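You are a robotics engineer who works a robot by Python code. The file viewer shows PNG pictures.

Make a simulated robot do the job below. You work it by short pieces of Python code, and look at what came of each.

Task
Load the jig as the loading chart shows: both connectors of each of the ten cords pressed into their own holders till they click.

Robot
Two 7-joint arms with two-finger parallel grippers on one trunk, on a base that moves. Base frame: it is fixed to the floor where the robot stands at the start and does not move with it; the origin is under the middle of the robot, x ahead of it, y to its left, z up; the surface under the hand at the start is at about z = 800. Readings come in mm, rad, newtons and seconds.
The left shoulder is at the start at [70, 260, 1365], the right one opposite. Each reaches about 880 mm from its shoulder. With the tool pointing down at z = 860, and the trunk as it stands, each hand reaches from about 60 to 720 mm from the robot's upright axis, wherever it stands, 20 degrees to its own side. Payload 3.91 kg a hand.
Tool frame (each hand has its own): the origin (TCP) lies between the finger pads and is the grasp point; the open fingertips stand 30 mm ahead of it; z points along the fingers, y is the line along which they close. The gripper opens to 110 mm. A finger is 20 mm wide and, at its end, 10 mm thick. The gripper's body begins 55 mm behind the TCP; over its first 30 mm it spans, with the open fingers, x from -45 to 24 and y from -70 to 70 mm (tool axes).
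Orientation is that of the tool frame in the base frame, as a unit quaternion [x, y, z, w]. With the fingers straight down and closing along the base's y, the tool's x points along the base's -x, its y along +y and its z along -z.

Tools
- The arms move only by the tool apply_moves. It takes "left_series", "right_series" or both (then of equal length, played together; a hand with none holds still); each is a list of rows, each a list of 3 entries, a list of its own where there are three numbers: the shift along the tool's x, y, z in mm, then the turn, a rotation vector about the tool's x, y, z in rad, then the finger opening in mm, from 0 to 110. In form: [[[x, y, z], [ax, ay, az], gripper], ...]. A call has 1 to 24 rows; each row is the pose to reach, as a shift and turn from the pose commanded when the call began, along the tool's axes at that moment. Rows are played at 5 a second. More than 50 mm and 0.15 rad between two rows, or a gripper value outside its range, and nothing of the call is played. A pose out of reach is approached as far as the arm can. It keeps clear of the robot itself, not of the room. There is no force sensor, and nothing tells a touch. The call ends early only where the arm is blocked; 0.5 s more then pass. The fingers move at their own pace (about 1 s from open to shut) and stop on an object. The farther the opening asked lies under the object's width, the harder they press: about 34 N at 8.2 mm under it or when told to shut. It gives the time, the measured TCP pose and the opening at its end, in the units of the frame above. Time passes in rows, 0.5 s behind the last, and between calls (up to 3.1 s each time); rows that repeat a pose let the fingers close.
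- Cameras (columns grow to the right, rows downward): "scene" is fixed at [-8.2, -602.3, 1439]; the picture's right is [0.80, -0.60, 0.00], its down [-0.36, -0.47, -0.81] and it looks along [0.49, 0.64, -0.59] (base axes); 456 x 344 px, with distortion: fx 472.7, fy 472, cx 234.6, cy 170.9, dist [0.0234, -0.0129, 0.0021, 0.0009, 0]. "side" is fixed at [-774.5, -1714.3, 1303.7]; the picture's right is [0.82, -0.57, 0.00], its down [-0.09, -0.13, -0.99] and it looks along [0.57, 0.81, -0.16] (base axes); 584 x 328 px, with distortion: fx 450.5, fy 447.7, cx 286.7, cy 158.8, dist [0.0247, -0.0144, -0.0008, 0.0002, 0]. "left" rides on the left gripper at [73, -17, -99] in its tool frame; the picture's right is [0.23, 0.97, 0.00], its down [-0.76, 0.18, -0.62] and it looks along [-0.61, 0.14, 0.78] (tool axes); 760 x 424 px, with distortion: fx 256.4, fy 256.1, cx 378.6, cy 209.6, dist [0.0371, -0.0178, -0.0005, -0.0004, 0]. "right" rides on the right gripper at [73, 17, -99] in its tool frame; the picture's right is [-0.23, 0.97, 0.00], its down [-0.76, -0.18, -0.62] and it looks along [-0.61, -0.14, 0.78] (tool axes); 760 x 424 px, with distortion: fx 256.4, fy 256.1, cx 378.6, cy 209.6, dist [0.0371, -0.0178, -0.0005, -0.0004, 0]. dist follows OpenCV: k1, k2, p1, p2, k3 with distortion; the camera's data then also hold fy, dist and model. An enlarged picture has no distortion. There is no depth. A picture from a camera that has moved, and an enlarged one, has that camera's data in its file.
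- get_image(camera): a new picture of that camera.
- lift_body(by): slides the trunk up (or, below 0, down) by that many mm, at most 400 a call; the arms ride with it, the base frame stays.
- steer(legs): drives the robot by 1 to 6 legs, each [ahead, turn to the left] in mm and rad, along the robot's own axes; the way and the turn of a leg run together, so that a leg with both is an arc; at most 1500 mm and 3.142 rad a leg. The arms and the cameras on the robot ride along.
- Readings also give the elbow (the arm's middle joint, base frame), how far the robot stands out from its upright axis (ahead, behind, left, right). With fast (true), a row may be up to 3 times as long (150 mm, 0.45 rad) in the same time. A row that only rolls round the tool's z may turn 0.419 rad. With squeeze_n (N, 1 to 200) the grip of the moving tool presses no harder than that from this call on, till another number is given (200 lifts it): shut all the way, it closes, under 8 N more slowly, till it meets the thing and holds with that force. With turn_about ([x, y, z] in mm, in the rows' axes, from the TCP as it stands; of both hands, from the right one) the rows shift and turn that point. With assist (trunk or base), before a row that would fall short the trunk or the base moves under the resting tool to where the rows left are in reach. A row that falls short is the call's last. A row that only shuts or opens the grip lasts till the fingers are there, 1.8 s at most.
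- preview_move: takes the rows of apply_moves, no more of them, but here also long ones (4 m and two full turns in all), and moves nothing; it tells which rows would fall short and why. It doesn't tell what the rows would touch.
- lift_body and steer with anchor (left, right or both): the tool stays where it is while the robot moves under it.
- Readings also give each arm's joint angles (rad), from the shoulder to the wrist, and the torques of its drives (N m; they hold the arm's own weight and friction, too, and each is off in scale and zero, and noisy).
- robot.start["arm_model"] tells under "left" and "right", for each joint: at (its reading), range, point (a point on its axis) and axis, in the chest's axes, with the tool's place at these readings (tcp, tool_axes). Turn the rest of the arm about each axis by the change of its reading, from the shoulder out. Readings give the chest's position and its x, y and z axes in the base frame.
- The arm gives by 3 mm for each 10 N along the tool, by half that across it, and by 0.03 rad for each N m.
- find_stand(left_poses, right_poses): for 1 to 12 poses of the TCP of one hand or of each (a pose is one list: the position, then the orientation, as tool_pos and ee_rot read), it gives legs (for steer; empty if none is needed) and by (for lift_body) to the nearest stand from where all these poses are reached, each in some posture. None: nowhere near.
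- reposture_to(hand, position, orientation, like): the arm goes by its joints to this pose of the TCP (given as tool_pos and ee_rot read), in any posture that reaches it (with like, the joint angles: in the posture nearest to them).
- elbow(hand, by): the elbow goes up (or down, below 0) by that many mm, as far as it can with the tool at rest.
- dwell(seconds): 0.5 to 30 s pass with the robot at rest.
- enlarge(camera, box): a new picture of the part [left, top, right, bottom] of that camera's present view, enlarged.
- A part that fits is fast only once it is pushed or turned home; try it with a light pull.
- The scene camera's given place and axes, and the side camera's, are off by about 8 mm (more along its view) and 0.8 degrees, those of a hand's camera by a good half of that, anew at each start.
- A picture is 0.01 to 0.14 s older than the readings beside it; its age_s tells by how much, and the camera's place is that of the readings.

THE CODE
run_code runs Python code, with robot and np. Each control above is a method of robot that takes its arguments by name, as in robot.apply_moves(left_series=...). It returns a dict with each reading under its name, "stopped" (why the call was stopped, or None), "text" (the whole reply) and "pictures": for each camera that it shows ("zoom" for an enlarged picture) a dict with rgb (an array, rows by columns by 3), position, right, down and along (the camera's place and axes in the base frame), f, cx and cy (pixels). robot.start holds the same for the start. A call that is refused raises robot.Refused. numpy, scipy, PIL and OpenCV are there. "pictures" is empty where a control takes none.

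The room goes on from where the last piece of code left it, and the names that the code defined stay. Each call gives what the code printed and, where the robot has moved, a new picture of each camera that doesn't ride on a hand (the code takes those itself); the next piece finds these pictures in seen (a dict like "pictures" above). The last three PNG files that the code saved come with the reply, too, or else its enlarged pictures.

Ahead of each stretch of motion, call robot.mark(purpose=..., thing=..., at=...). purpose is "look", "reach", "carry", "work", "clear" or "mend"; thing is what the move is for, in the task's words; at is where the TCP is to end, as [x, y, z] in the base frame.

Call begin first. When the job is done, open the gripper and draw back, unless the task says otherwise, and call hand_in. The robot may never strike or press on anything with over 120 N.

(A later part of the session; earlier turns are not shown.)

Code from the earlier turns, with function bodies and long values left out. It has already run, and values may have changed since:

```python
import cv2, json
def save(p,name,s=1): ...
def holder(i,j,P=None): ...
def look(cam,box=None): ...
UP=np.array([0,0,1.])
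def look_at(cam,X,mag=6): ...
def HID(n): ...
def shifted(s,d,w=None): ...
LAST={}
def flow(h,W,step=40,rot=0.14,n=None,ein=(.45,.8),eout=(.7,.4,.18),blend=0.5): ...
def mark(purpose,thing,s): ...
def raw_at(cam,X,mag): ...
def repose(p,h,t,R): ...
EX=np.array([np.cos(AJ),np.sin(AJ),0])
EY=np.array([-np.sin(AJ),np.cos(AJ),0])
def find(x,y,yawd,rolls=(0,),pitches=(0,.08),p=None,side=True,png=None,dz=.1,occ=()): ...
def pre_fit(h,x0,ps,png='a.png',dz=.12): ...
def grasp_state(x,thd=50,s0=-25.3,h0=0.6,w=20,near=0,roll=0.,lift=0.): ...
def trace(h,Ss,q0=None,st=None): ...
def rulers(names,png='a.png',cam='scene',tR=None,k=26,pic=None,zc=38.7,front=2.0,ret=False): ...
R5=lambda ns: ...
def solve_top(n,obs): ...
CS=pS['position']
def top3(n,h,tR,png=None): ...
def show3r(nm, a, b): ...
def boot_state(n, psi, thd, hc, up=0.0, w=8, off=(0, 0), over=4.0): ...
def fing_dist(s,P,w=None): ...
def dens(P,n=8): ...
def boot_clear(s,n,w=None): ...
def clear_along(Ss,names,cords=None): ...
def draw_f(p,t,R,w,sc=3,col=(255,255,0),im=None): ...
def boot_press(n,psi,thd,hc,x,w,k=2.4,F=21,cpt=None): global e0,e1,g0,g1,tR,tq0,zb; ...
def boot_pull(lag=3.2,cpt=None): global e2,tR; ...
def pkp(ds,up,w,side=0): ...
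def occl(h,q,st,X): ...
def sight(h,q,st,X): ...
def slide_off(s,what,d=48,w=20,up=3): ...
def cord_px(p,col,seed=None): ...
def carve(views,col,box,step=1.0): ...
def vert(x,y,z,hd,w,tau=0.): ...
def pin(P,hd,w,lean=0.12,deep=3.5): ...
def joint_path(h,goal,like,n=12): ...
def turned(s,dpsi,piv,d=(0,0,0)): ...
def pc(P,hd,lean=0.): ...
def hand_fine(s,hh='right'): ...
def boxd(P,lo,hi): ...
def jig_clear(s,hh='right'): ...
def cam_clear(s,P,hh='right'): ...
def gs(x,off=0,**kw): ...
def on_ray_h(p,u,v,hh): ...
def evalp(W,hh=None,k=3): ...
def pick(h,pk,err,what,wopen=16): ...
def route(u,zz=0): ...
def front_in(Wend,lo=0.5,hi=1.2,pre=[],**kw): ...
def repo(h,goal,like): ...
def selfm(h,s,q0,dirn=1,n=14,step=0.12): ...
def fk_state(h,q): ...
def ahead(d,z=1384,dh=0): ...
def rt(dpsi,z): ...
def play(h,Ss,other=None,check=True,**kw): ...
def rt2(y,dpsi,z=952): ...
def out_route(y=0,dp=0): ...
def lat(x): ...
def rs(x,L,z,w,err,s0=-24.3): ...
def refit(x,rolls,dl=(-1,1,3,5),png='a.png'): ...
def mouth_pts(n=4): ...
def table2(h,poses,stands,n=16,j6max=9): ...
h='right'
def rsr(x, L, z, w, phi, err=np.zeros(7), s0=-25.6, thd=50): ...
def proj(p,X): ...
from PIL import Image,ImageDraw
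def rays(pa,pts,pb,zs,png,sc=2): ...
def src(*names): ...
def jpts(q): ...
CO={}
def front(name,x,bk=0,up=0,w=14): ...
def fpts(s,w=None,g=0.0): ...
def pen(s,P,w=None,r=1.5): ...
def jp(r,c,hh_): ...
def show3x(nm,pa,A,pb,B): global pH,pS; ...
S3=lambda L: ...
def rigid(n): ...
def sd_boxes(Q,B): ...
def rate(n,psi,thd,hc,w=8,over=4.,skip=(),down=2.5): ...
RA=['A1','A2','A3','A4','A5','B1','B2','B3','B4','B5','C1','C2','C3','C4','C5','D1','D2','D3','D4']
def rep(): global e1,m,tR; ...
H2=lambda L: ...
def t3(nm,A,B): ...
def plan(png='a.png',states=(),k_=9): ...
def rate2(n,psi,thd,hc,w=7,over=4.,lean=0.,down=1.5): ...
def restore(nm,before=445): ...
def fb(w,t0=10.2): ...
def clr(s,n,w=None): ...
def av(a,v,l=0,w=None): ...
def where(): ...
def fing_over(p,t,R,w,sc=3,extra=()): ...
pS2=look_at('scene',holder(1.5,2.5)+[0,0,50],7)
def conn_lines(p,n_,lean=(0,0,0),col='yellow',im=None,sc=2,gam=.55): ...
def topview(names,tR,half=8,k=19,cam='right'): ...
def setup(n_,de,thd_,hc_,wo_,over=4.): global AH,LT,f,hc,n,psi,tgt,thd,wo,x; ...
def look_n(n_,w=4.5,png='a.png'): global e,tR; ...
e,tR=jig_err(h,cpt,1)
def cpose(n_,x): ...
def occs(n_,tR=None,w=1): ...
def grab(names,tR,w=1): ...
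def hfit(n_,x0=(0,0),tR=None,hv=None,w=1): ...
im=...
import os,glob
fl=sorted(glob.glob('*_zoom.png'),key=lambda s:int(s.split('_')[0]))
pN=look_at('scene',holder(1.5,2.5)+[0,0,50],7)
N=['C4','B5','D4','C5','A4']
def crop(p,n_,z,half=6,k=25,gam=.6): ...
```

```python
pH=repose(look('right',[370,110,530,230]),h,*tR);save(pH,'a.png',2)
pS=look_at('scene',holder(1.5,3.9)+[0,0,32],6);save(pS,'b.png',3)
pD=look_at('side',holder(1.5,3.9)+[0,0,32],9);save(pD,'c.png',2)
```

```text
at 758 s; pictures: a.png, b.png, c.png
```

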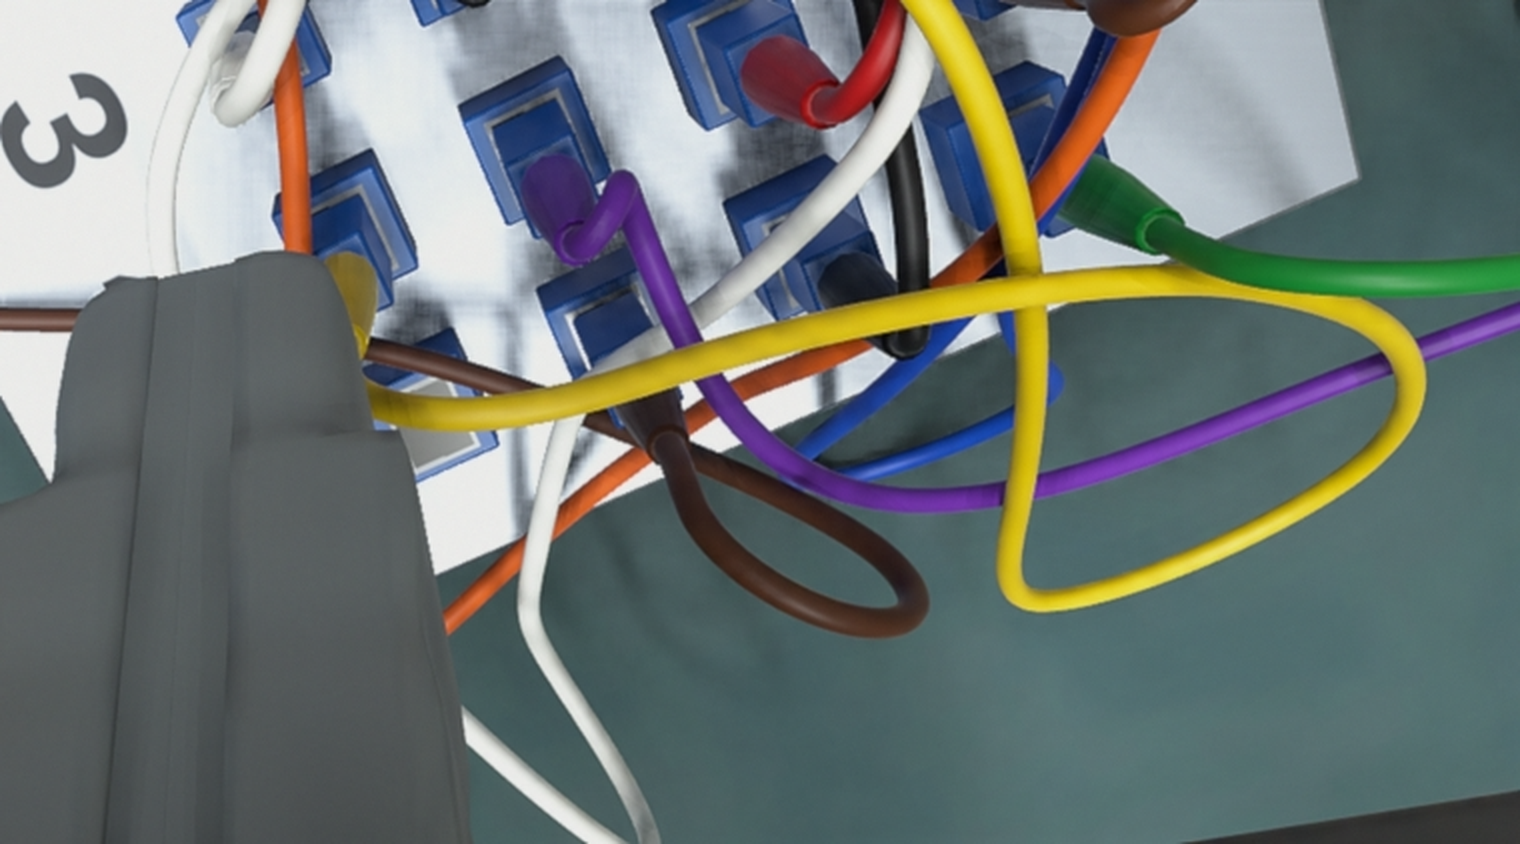

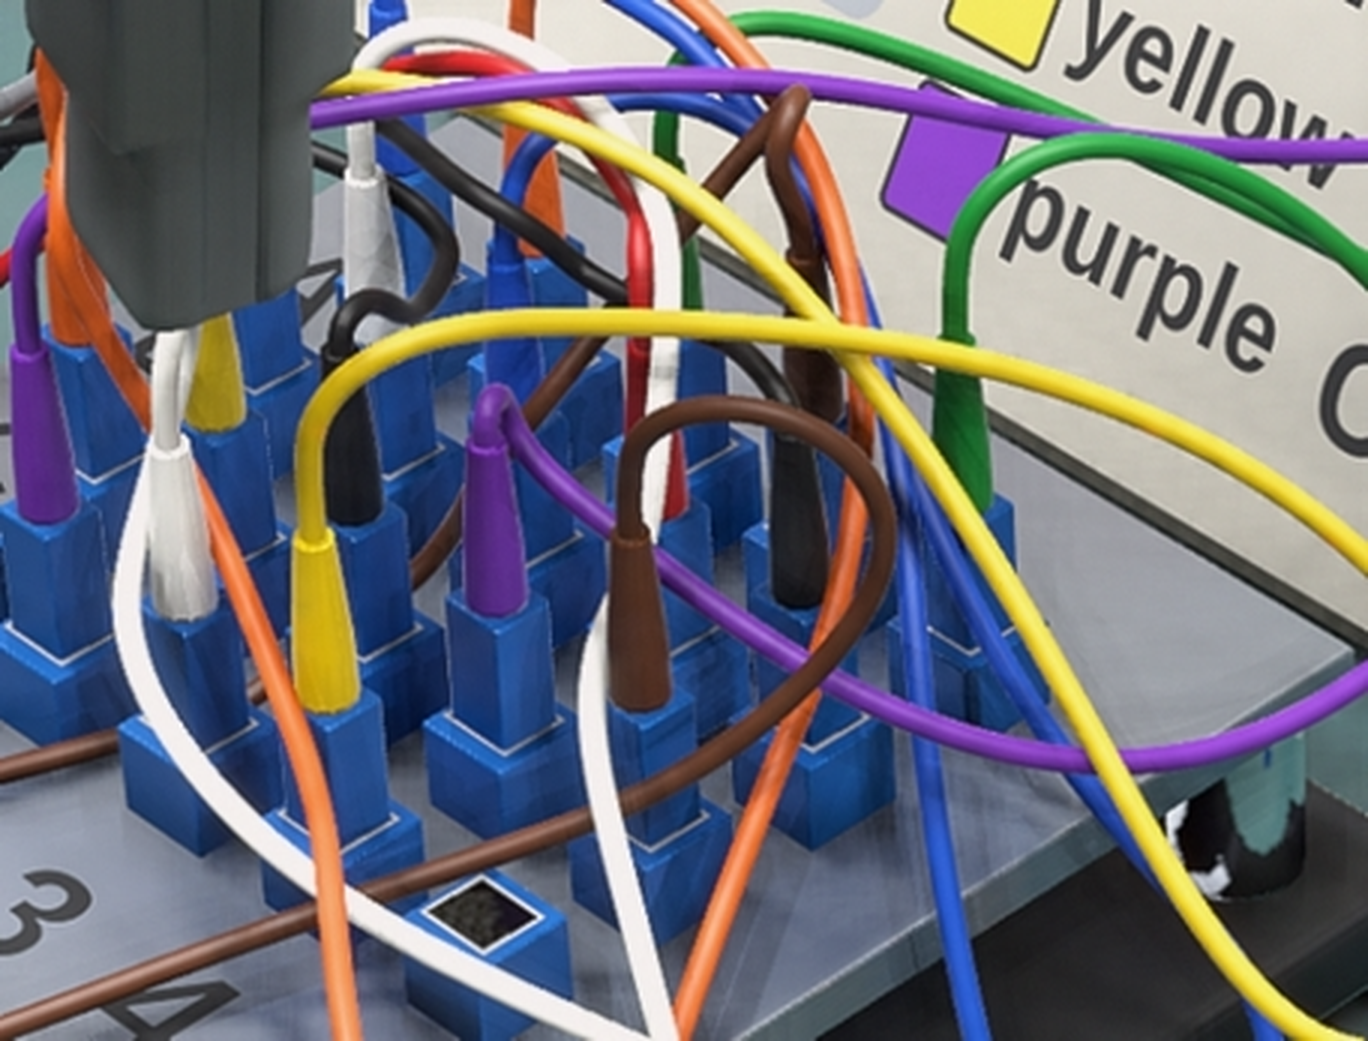

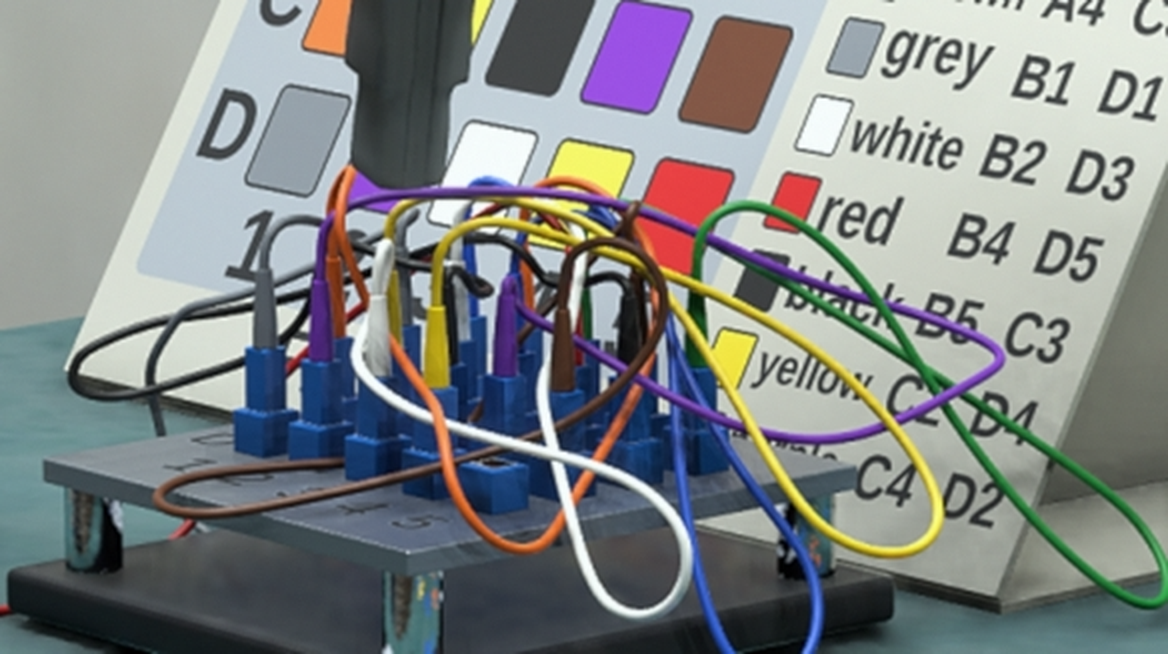

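```python
def t4(nm,A,B): CO[nm]=show3r(nm,A,B)
t4('pC4',[(577,240),(605,225),(622,185),(645,230),(680,325),(720,400),(790,465),(900,497),(1020,490),(1200,435),(1380,370)],[(488,445),(485,410),(497,395),(520,440),(560,485),(680,580),(800,665),(950,735),(1120,760),(1250,735),(1365,685)])
t4('yD4',[(360,345),(380,400),(450,412),(580,395),(700,360),(850,322),(1000,295),(1160,280)],[(312,540),(312,440),(350,375),(440,333),(600,320),(850,338),(1100,400),(1360,550)])
t4('wB2',[(925,40),(900,110),(830,195),(730,290),(640,350),(570,420),(535,530),(527,610)],[(620,135),(660,210),(662,350),(655,500),(600,620),(595,730),(620,870),(660,1030)])
t4('kB5',[(905,345),(912,280),(905,170),(870,20)],[(795,435),(770,385),(720,340),(620,298),(520,235),(400,130)])
t4('oA2',[(1140,35),(1080,150),(1020,225),(930,300),(820,355),(720,405),(600,490)],[(740,50),(820,180),(855,320),(855,480),(830,630),(770,790),(680,1030)])
t4('bA1',[(1100,35),(1050,170),(1000,270),(940,340),(810,450)],[(740,100),(830,220),(880,380),(905,520),(925,720),(950,900),(975,1030)])
t4('bC5',[(668,440),(690,505),(760,585),(880,622),(915,590),(840,520),(720,460),(540,395),(380,352)],[(632,535),(635,450),(720,405),(830,440),(882,530),(850,635),(740,740),(560,835),(300,920)])
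t4('yC2b',[(915,10),(975,100),(1015,230),(1030,380),(1015,540)],[(500,105),(680,190),(830,335),(960,520),(1100,760),(1200,920),(1330,1035)])
CO['yC2']=CO['yC2'][:5];CO['bB3']=CO['bB3'][:8];CO['kC3']=np.array([jp(2,3,39),jp(1.9,2.97,44),jp(1.55,2.85,42),jp(1.15,2.62,43)])
CD={k:dens(P,6) for k,P in CO.items()}
plan('a.png')
```

```text
pC4 [[2.02, 4.06, 38.52, 0.22], [1.9, 4.01, 42.82, 0.01], [1.78, 3.95, 37.55, 0.01], [1.75, 4.21, 32.29, 0.01], [1.76, 4.66, 30.7, 0.04], [1.71, 5.08, 27.84, 0.1], [1.52, 5.6, 21.42, 0.02], [1.08, 6.13, 12.86, 0.01], [0.51, 6.46, 6.51, 0.09], [-0.39, 6.66, 1.59, 0.17], [-1.24, 6.7, 1.19, 6.72]]
yD4 [[2.91, 3.96, 49.43, 0.02], [2.9, 4.11, 55.56, 0.04], [2.67, 4.21, 59.97, 0.07], [2.23, 4.35, 60.01, 0.02], [1.79, 4.45, 56.83, 0.09], [1.24, 4.63, 51.54, 0.07], [0.68, 4.86, 45.8, 0.16], [0.03, 5.2, 37.26, 0.0]]
wB2 [[0.7, 3.81, 50.7, 0.06], [0.86, 3.99, 51.66, 0.05], [1.11, 4.26, 43.62, 0.03], [1.52, 4.61, 30.72, 0.05], [1.94, 4.76, 25.27, 0.02], [2.34, 5.11, 12.55, 0.16], [2.71, 5.61, 8.71, 0.78], [2.9, 5.92, 12.81, 0.01]]
kB5 [[1.03, 4.94, 42.85, 0.03], [0.92, 4.73, 41.62, 0.02], [0.81, 4.33, 40.21, 0.02], [0.74, 3.79, 36.85, 0.04]]
oA2 [[-0.0, 4.16, 46.93, 0.05], [0.21, 4.54, 40.66, 0.04], [0.43, 4.79, 35.15, 0.03], [0.76, 5.08, 25.28, 0.07], [1.2, 5.3, 13.3, 0.03], [1.67, 5.46, 4.51, 0.1], [2.36, 5.78, -4.9, 0.02]]
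bA1 [[-0.09, 4.29, 30.06, 0.05], [0.2, 4.73, 28.37, 0.0], [0.46, 5.1, 24.41, 0.05], [0.7, 5.44, 14.82, 0.21], [1.26, 6.28, -19.04, 0.37]]
bC5 [[1.99, 4.99, 37.69, 0.25], [2.01, 5.1, 49.17, 0.04], [1.89, 5.38, 56.77, 0.03], [1.52, 5.77, 54.57, 0.04], [1.3, 5.96, 42.43, 1.0], [1.43, 5.82, 28.16, 0.05], [1.78, 5.53, 16.12, 0.1], [2.43, 5.04, 4.88, 0.04], [3.07, 4.57, -0.78, 0.23]]
yC2b [[0.74, 3.66, 55.24, 0.07], [0.61, 4.08, 50.76, 0.0], [0.54, 4.68, 43.6, 0.03], [0.5, 5.55, 27.84, 0.3], [0.74, 6.32, 24.21, 1.31]]
at 758 s; pictures: a.png
```

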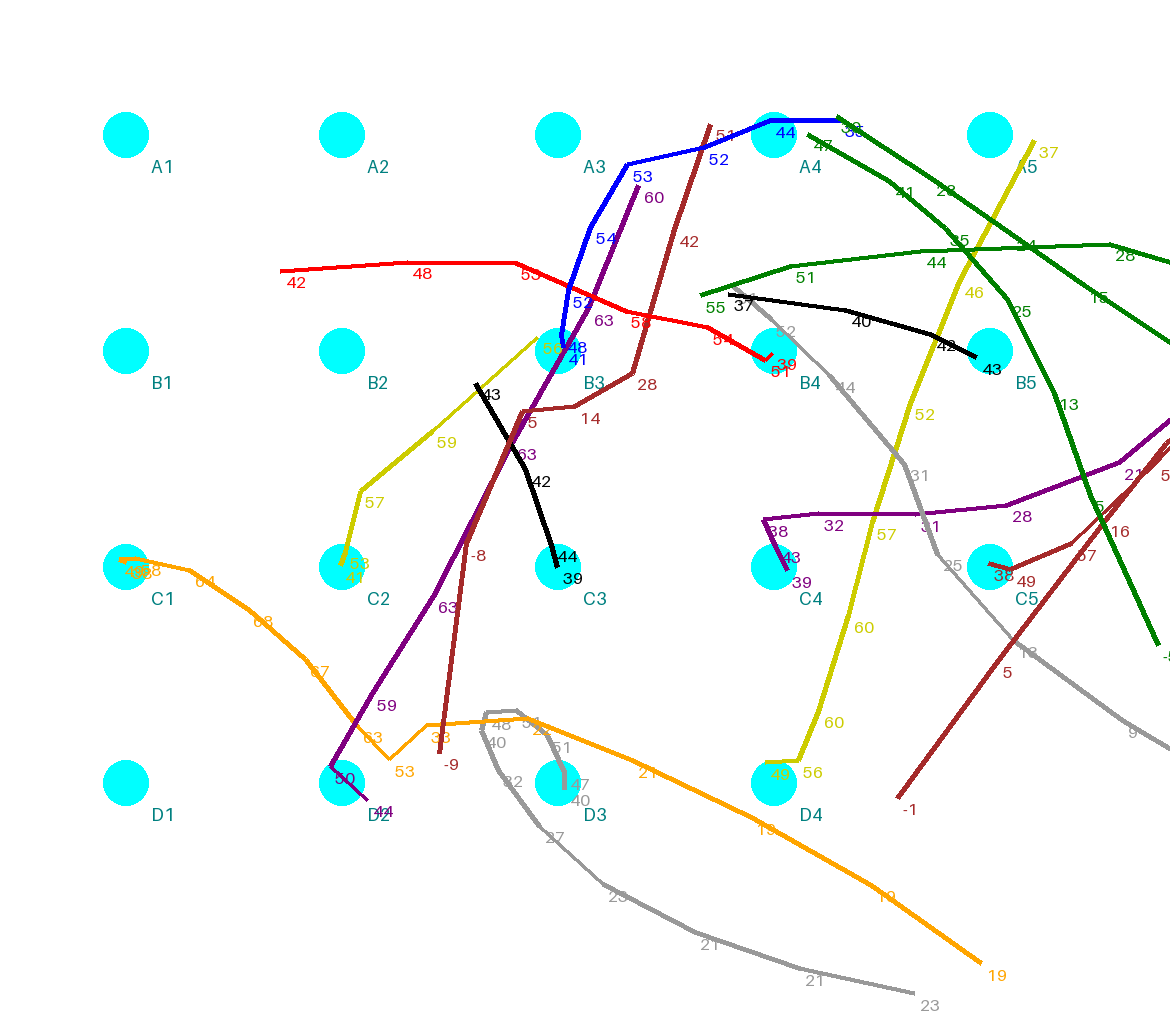

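```python
from scipy.ndimage import map_coordinates,gaussian_filter1d
def avg_pic(cam,X,mag=6,N_=4,tR=None):
    ps_=[look_at(cam,X,mag) if tR is None else repose(raw_at(cam,X,mag),cam,*tR) for _ in range(N_)]
    p=dict(ps_[0]);p['rgb']=np.mean([q['rgb'] for q in ps_],0);return p
def samp(p,P):
    uv=proj(p,P.reshape(-1,3));return np.stack([map_coordinates(p['rgb'][...,c].astype(float),[uv[:,1],uv[:,0]],order=3,mode='nearest') for c in range(3)],1).reshape(P.shape[:-1]+(3,))
def foot(n_,p,off=np.zeros(3),angs=(-25,-12,0,12,25)):
    H=holder(*HID(n_));v=p['position']-H;a0_=np.arctan2(v[1],v[0]);zz=np.arange(-1.6,1.61,.04);o=[]
    for da in np.radians(angs):
        b=H+off+16.5*UP+3.55*np.array([np.cos(a0_+da),np.sin(a0_+da),0]);c=samp(p,b[None]+zz[:,None]*UP)
        lo,hi=c[5:15].mean(0),c[-15:-5].mean(0);t=(c-lo)@(hi-lo)/((hi-lo)@(hi-lo));t=np.clip(t,0,1)
        o.append(zz[-1]-t.sum()*.04)
    return np.array(o)
def rim(n_,p):
    H=holder(*HID(n_));zz=np.arange(-1.2,1.21,.04);o=[]
    for a,b in((-4.2,2.5),(-4.2,0),(-4.2,-2.5),(-2,-4.8),(0,-4.8),(2,-4.8)):
        c=samp(p,(H+a*EX+b*EY)[None]+zz[:,None]*UP);r=c[:,0]+c[:,1];r=r-np.minimum(r[:8].mean(),r[-8:].mean());m_=np.clip(r-r.max()*.55,0,None);o.append((m_*zz).sum()/m_.sum())
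    return np.array(o)
np.set_printoptions(precision=2,suppress=True)
PS={n_:avg_pic('scene',holder(*HID(n_))+15*UP,8) for n_ in RA}
for n_ in RA: print(n_,'foot',foot(n_,PS[n_]),'rim',rim(n_,PS[n_]))
def cropf(p,n_,z0=8,hw=7,hh_=15,k=14,gam=.65):
    X=holder(*HID(n_))+z0*UP;v=p['position']-X;v[2]=0;v/=np.linalg.norm(v);sd=np.cross(UP,v);g=np.mgrid[-hh_:hh_:1/k,-hw:hw:1/k]
    im=np.clip(samp(p,(X+3.55*v)[None,None]+g[1][...,None]*sd-g[0][...,None]*UP),0,255);im=np.ascontiguousarray(((im/255.)**gam*255).astype(np.uint8))
    r=int((hh_-16.5+z0)*k);im[r,:40]=im[r,-40:]=(255,255,0);cv2.putText(im,n_,(4,24),0,.8,(255,255,255),2);return im
L_=[cropf(PS[n_],n_) for n_ in RA];L_+=[L_[0]*0]*2
Image.fromarray(np.vstack([np.hstack(L_[i:i+7]) for i in(0,7,14)])).save('a.png')
```

```text
A1 foot [ 0.17  0.35 -0.54 -0.5  -0.08] rim [ 0.26  0.63  0.87  0.64  1.13 -0.31]
A2 foot [ 0.56  0.21 -0.02  0.21 -0.43] rim [ 0.81 -0.6  -0.56  0.58  0.9  -0.9 ]
A3 foot [0.87 0.94 0.94 0.44 0.52] rim [-1.14  1.05  0.97 -0.1  -0.16 -0.17]
A4 foot [ 0.23 -0.11 -0.51 -0.48  0.67] rim [ 0.24 -1.14  0.63 -0.84  0.78  0.73]
A5 foot [ 0.13 -0.33 -0.01 -0.91  0.77] rim [ 0.28 -0.03 -0.04  0.26 -0.92 -0.11]
B1 foot [-0.08 -0.22 -0.07 -0.37 -0.03] rim [ 0.51 -0.4   0.17 -0.11 -0.18 -0.19]
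B2 foot [-0.02  0.45  0.64 -0.23 -0.57] rim [-0.24 -0.71  0.37 -0.09 -0.13 -0.16]
B3 foot [-0.1  -0.39 -0.64 -0.15  0.44] rim [-0.79 -1.   -0.07 -0.3  -0.36 -0.41]
B4 foot [-0.15 -0.35 -0.28  0.23  0.35] rim [-0.79 -0.97 -0.84 -0.02 -0.14 -0.12]
B5 foot [ 0.8   0.94  0.6   0.91 -0.24] rim [ 0.74 -0.92  0.04 -0.03 -0.09 -0.11]
C1 foot [ 0.57  0.58  0.55  0.55 -0.26] rim [-1.09 -0.58 -0.05 -0.14 -0.21 -0.23]
C2 foot [0.71 0.73 0.66 0.73 0.74] rim [ 0.79  0.84 -0.17 -0.49 -0.12 -0.16]
C3 foot [-0.01 -0.01 -0.12 -0.13 -0.03] rim [ 0.27 -0.99 -0.17 -0.09 -0.1  -0.14]
C4 foot [ 0.46  0.31 -0.24 -0.25 -0.07] rim [-0.01 -0.02 -0.02 -0.09 -0.11 -0.09]
C5 foot [ 0.23  0.14 -0.05 -0.04  0.14] rim [ 0.01  1.06 -0.01 -0.05 -0.12 -0.12]
D1 foot [0.55 0.27 0.56 0.74 0.77] rim [-0.05 -0.04 -0.06 -0.11 -0.15 -0.19]
D2 foot [0.75 0.66 0.68 0.82 0.84] rim [ 0.   -0.    0.01 -0.09 -0.14 -0.15]
D3 foot [0.12 0.6  0.44 0.5  0.34] rim [ 0.49 -0.81  0.5  -0.09 -0.13 -0.14]
D4 foot [0.53 0.66 0.47 0.52 0.56] rim [-0.03  0.13 -0.92 -0.08 -0.1  -0.11]
at 758 s; pictures: a.png
```

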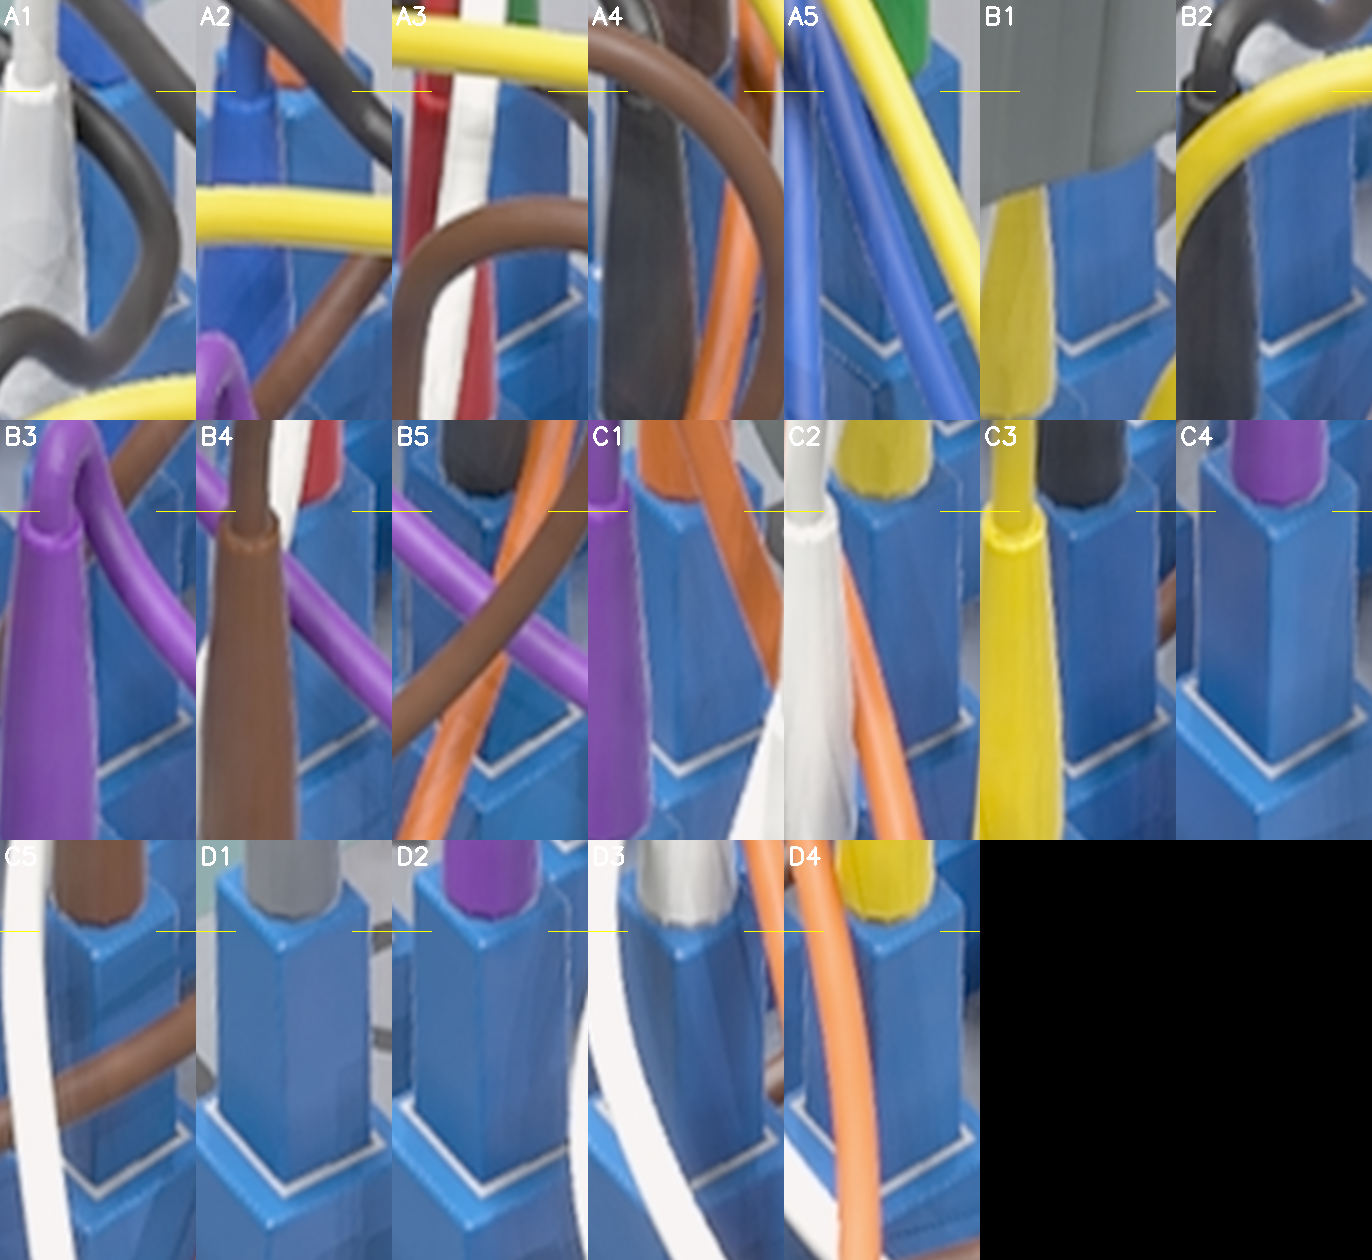

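```python
x,ps=find(263.8,310.5,85,png='a.png')
pk=grasp_state(x,thd=50,s0=-25.6,near=-1.6);pre=shifted(pk,[0,0,20]);print(pk,jig_clear(pk))
save(look_at('scene',[290,200,830],4),'b.png',3);save(look_at('side',[290,200,830],6),'c.png',2)
BL=np.array([[371,140,895],[350,183,852],[318,194,858.]])
rng=np.random.default_rng(2);res=[]
for k_ in range(80):
    w1=np.array([rng.uniform(290,320),rng.uniform(60,110),rng.uniform(935,950),rng.uniform(0.4,1.0),rng.uniform(-0.1,0.25),0,20])
    w2=np.array([rng.uniform(255,285),rng.uniform(200,260),rng.uniform(900,925),rng.uniform(-1.0,-0.4),rng.uniform(-0.5,-0.1),0,20])
    w3=np.array([262,296,868,rng.uniform(-1.6,-1.35),pre[4]+.04,0,20])
    Ss=flow(h,[w1,w2,w3,pre]);T=trace(h,Ss);dq=np.abs(np.diff(np.r_[[LAST['right_joint angles']],T[:,:7]],axis=0))
    res.append((dq.sum()+5*dq.max()+0.3*len(Ss)+100*T[:,7].max(),dq.max(),len(Ss),w1,w2,w3,T[-1,:7],T[:,7].max()))
res.sort(key=lambda r:r[0])
W=list(res[0][3:6])+[pre];print(np.round(W,2));Ss=evalp(W,k=3);print([cam_clear(s_,BL) for s_ in Ss][-8:],cam_clear(pk,BL))
```

```text
conn [263.82 310.56] yaw 85.6 dz -0.5 pitch 4.9 roll -0.1 [133, 130] 0.29
[262.49 293.03 807.72  -1.65  -0.61   0.    20.  ] [[72, 77, 64], [39, 79, 47]]
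[[318.61 104.76 946.55   0.41  -0.1    0.    20.  ]
 [260.15 231.03 907.48  -0.92  -0.13   0.    20.  ]
 [262.   296.   868.    -1.49  -0.57   0.    20.  ]
 [262.49 293.03 827.72  -1.65  -0.61   0.    20.  ]]
26 ok q3 max -1.49 j5 min -1.14 j6 min -0.23 j2 min 0.70 end [ 0.77  0.74 -1.49  1.49 -0.41 -0.23  0.99]
[[ 1.43  1.13 -2.07  1.72 -0.78 -0.1  -1.87]
 [ 1.43  1.02 -2.03  1.74 -0.93 -0.19 -1.36]
 [ 1.42  0.91 -1.98  1.7  -1.07 -0.15 -0.86]
 [ 1.38  0.83 -1.91  1.64 -1.13 -0.08 -0.42]
 [ 1.32  0.77 -1.84  1.61 -1.14 -0.08  0.02]
 [ 1.25  0.72 -1.76  1.6  -1.11 -0.12  0.45]
 [ 1.15  0.7  -1.66  1.57 -1.01 -0.15  0.79]
 [ 0.97  0.75 -1.55  1.55 -0.73 -0.16  0.94]
 [ 0.79  0.74 -1.5   1.5  -0.44 -0.23  0.99]]
dq [0.08 0.04 0.04 0.02 0.13 0.04 0.19] chart 168 jig [[83, 82, 84], [43, 63, 67]]
[(101, 120), (96, 112), (90, 102), (90, 90), (79, 74), (75, 58), (76, 43), (77, 36)] (71, 24)
at 758 s; pictures: scene, side, a.png, b.png, c.png
```

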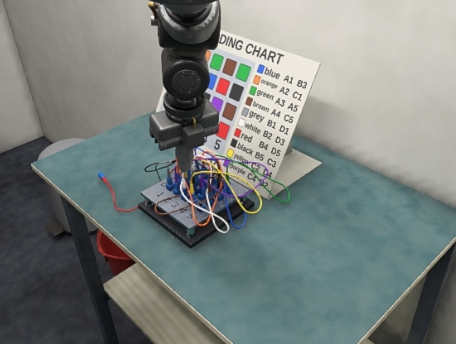

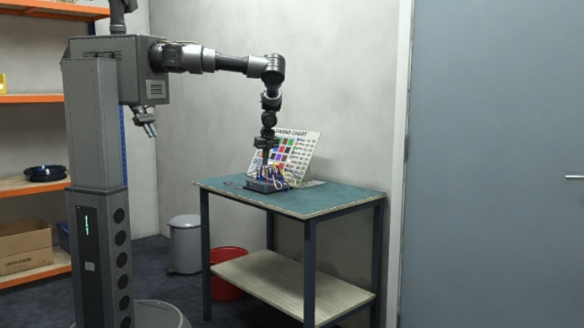

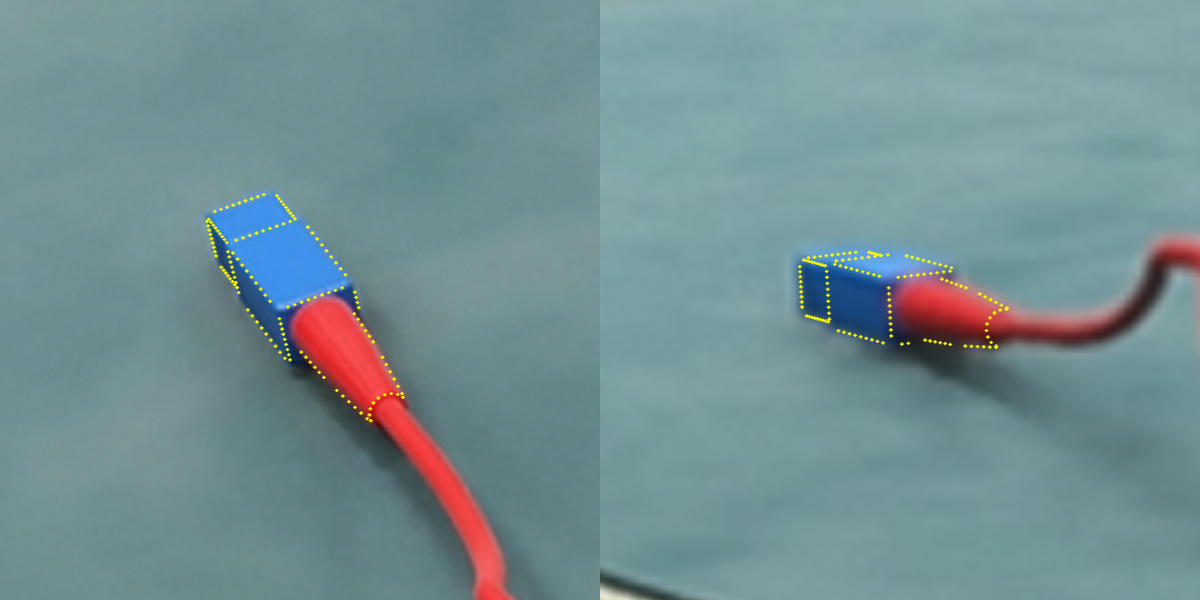

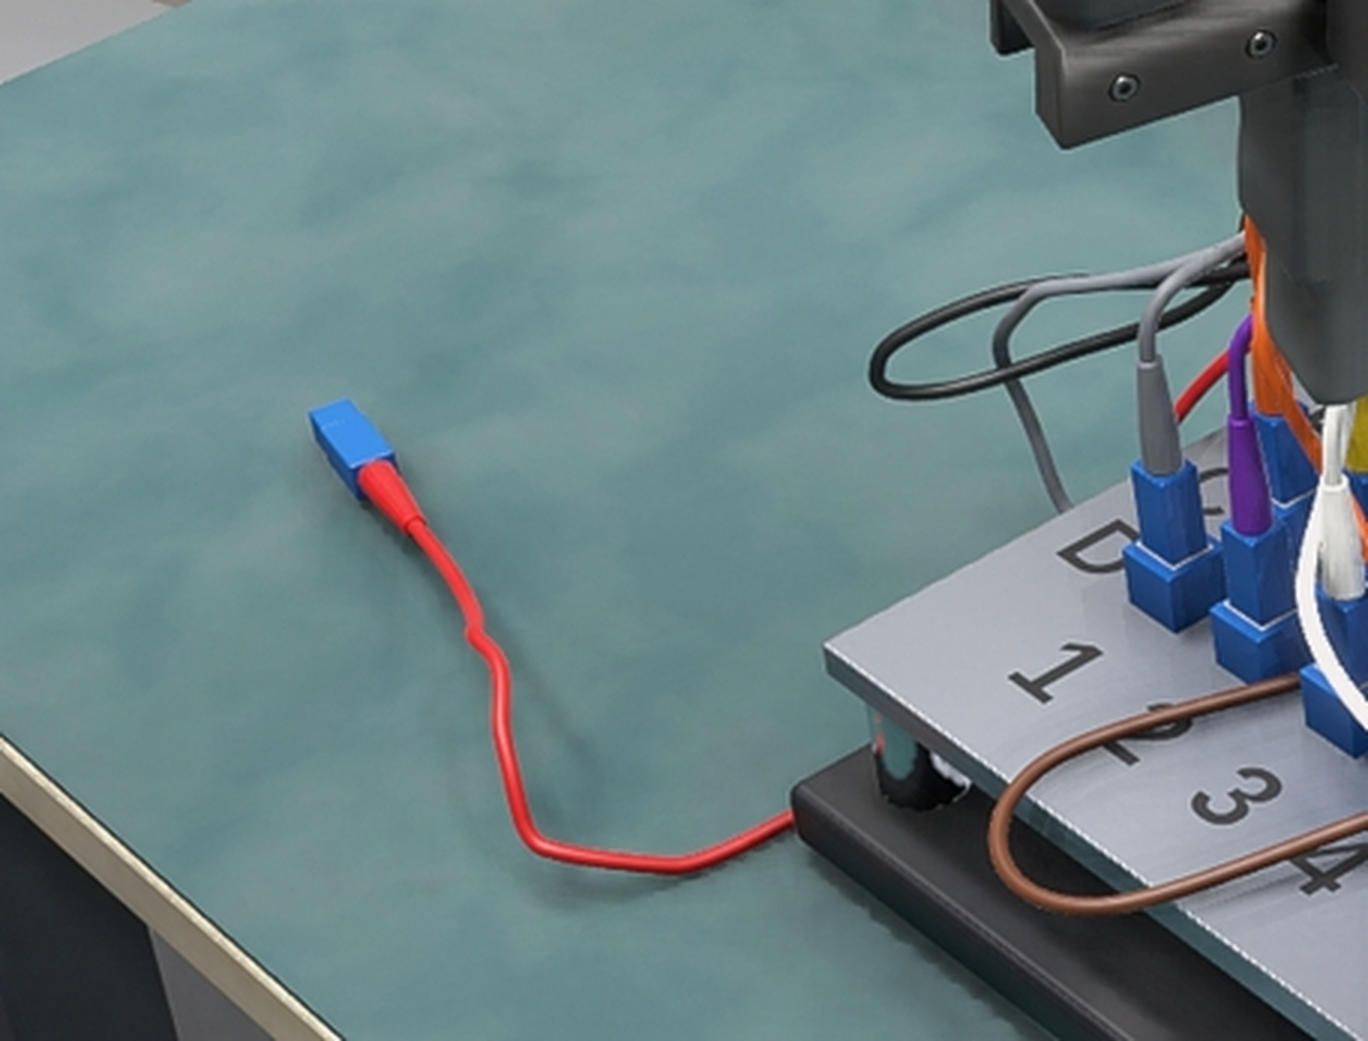

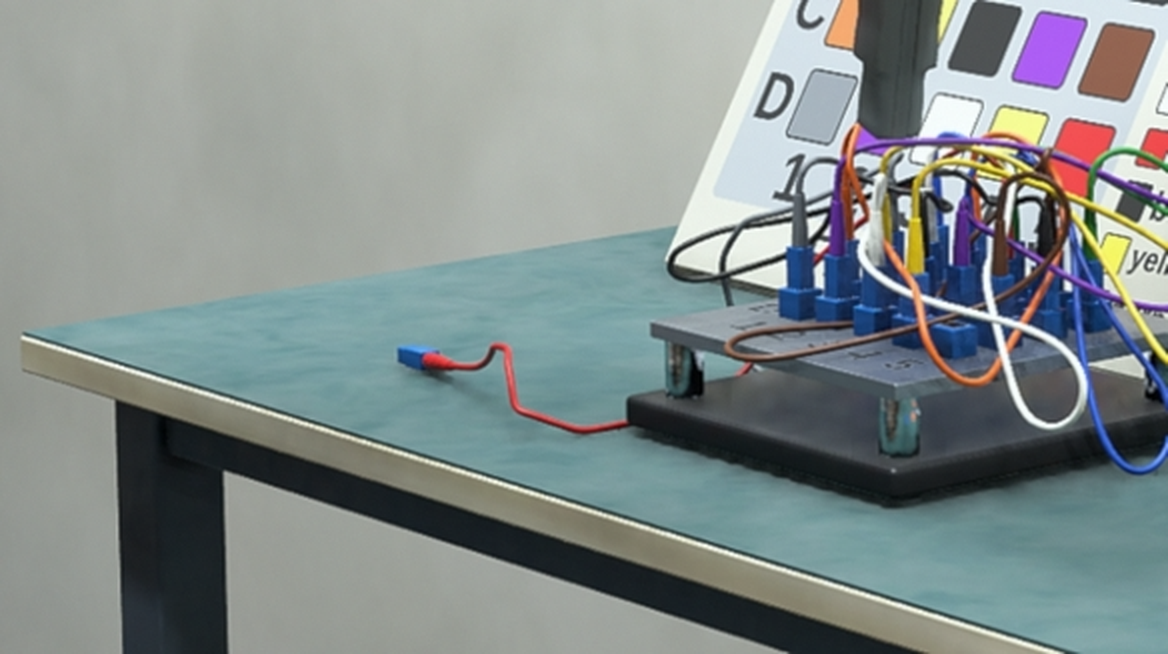

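```python
W=[np.array([322,90,950,0.55,0.0,0,20]),np.array([262,225,912,-0.85,-0.2,0,20]),np.array([262,295,868,-1.5,-0.57,0,20]),pre]
Ss=[shifted(s_,0,20) for s_ in flow(h,W)]
print([round(min(pen(s_,CO[k],w=20) for k in CO),1) for s_ in Ss[:10]])
mark('reach','red connector',pk)
play(h,Ss,squeeze_n=200)
x,err=pre_fit(h,x,ps)
rulers(RA,'b.png')
```

```text
[np.float64(12.1), np.float64(15.4), np.float64(21.0), np.float64(21.3), np.float64(20.4), np.float64(20.0), np.float64(20.4), np.float64(23.9), np.float64(30.5), np.float64(39.5)]
t=764.6 right tip [262.77 292.77 827.74] err [ 0.28 -0.26  0.02] [-0.0015, -0.0037, -0.0049] w 20.1 q [ 0.75  0.74 -1.47  1.48 -0.42 -0.23  0.98] chest 1406.2
conn [263.82 310.54] yaw 85.6 dz -0.5 pitch 5.0 roll 0.1 tool corr [-0.25 -0.63  0.37] [133, 133] 0.32
err [ 0.03 -0.89  0.38] [-0.0013, -0.0041, -0.0047]
at 765 s; pictures: scene, side, a.png, b.png
```

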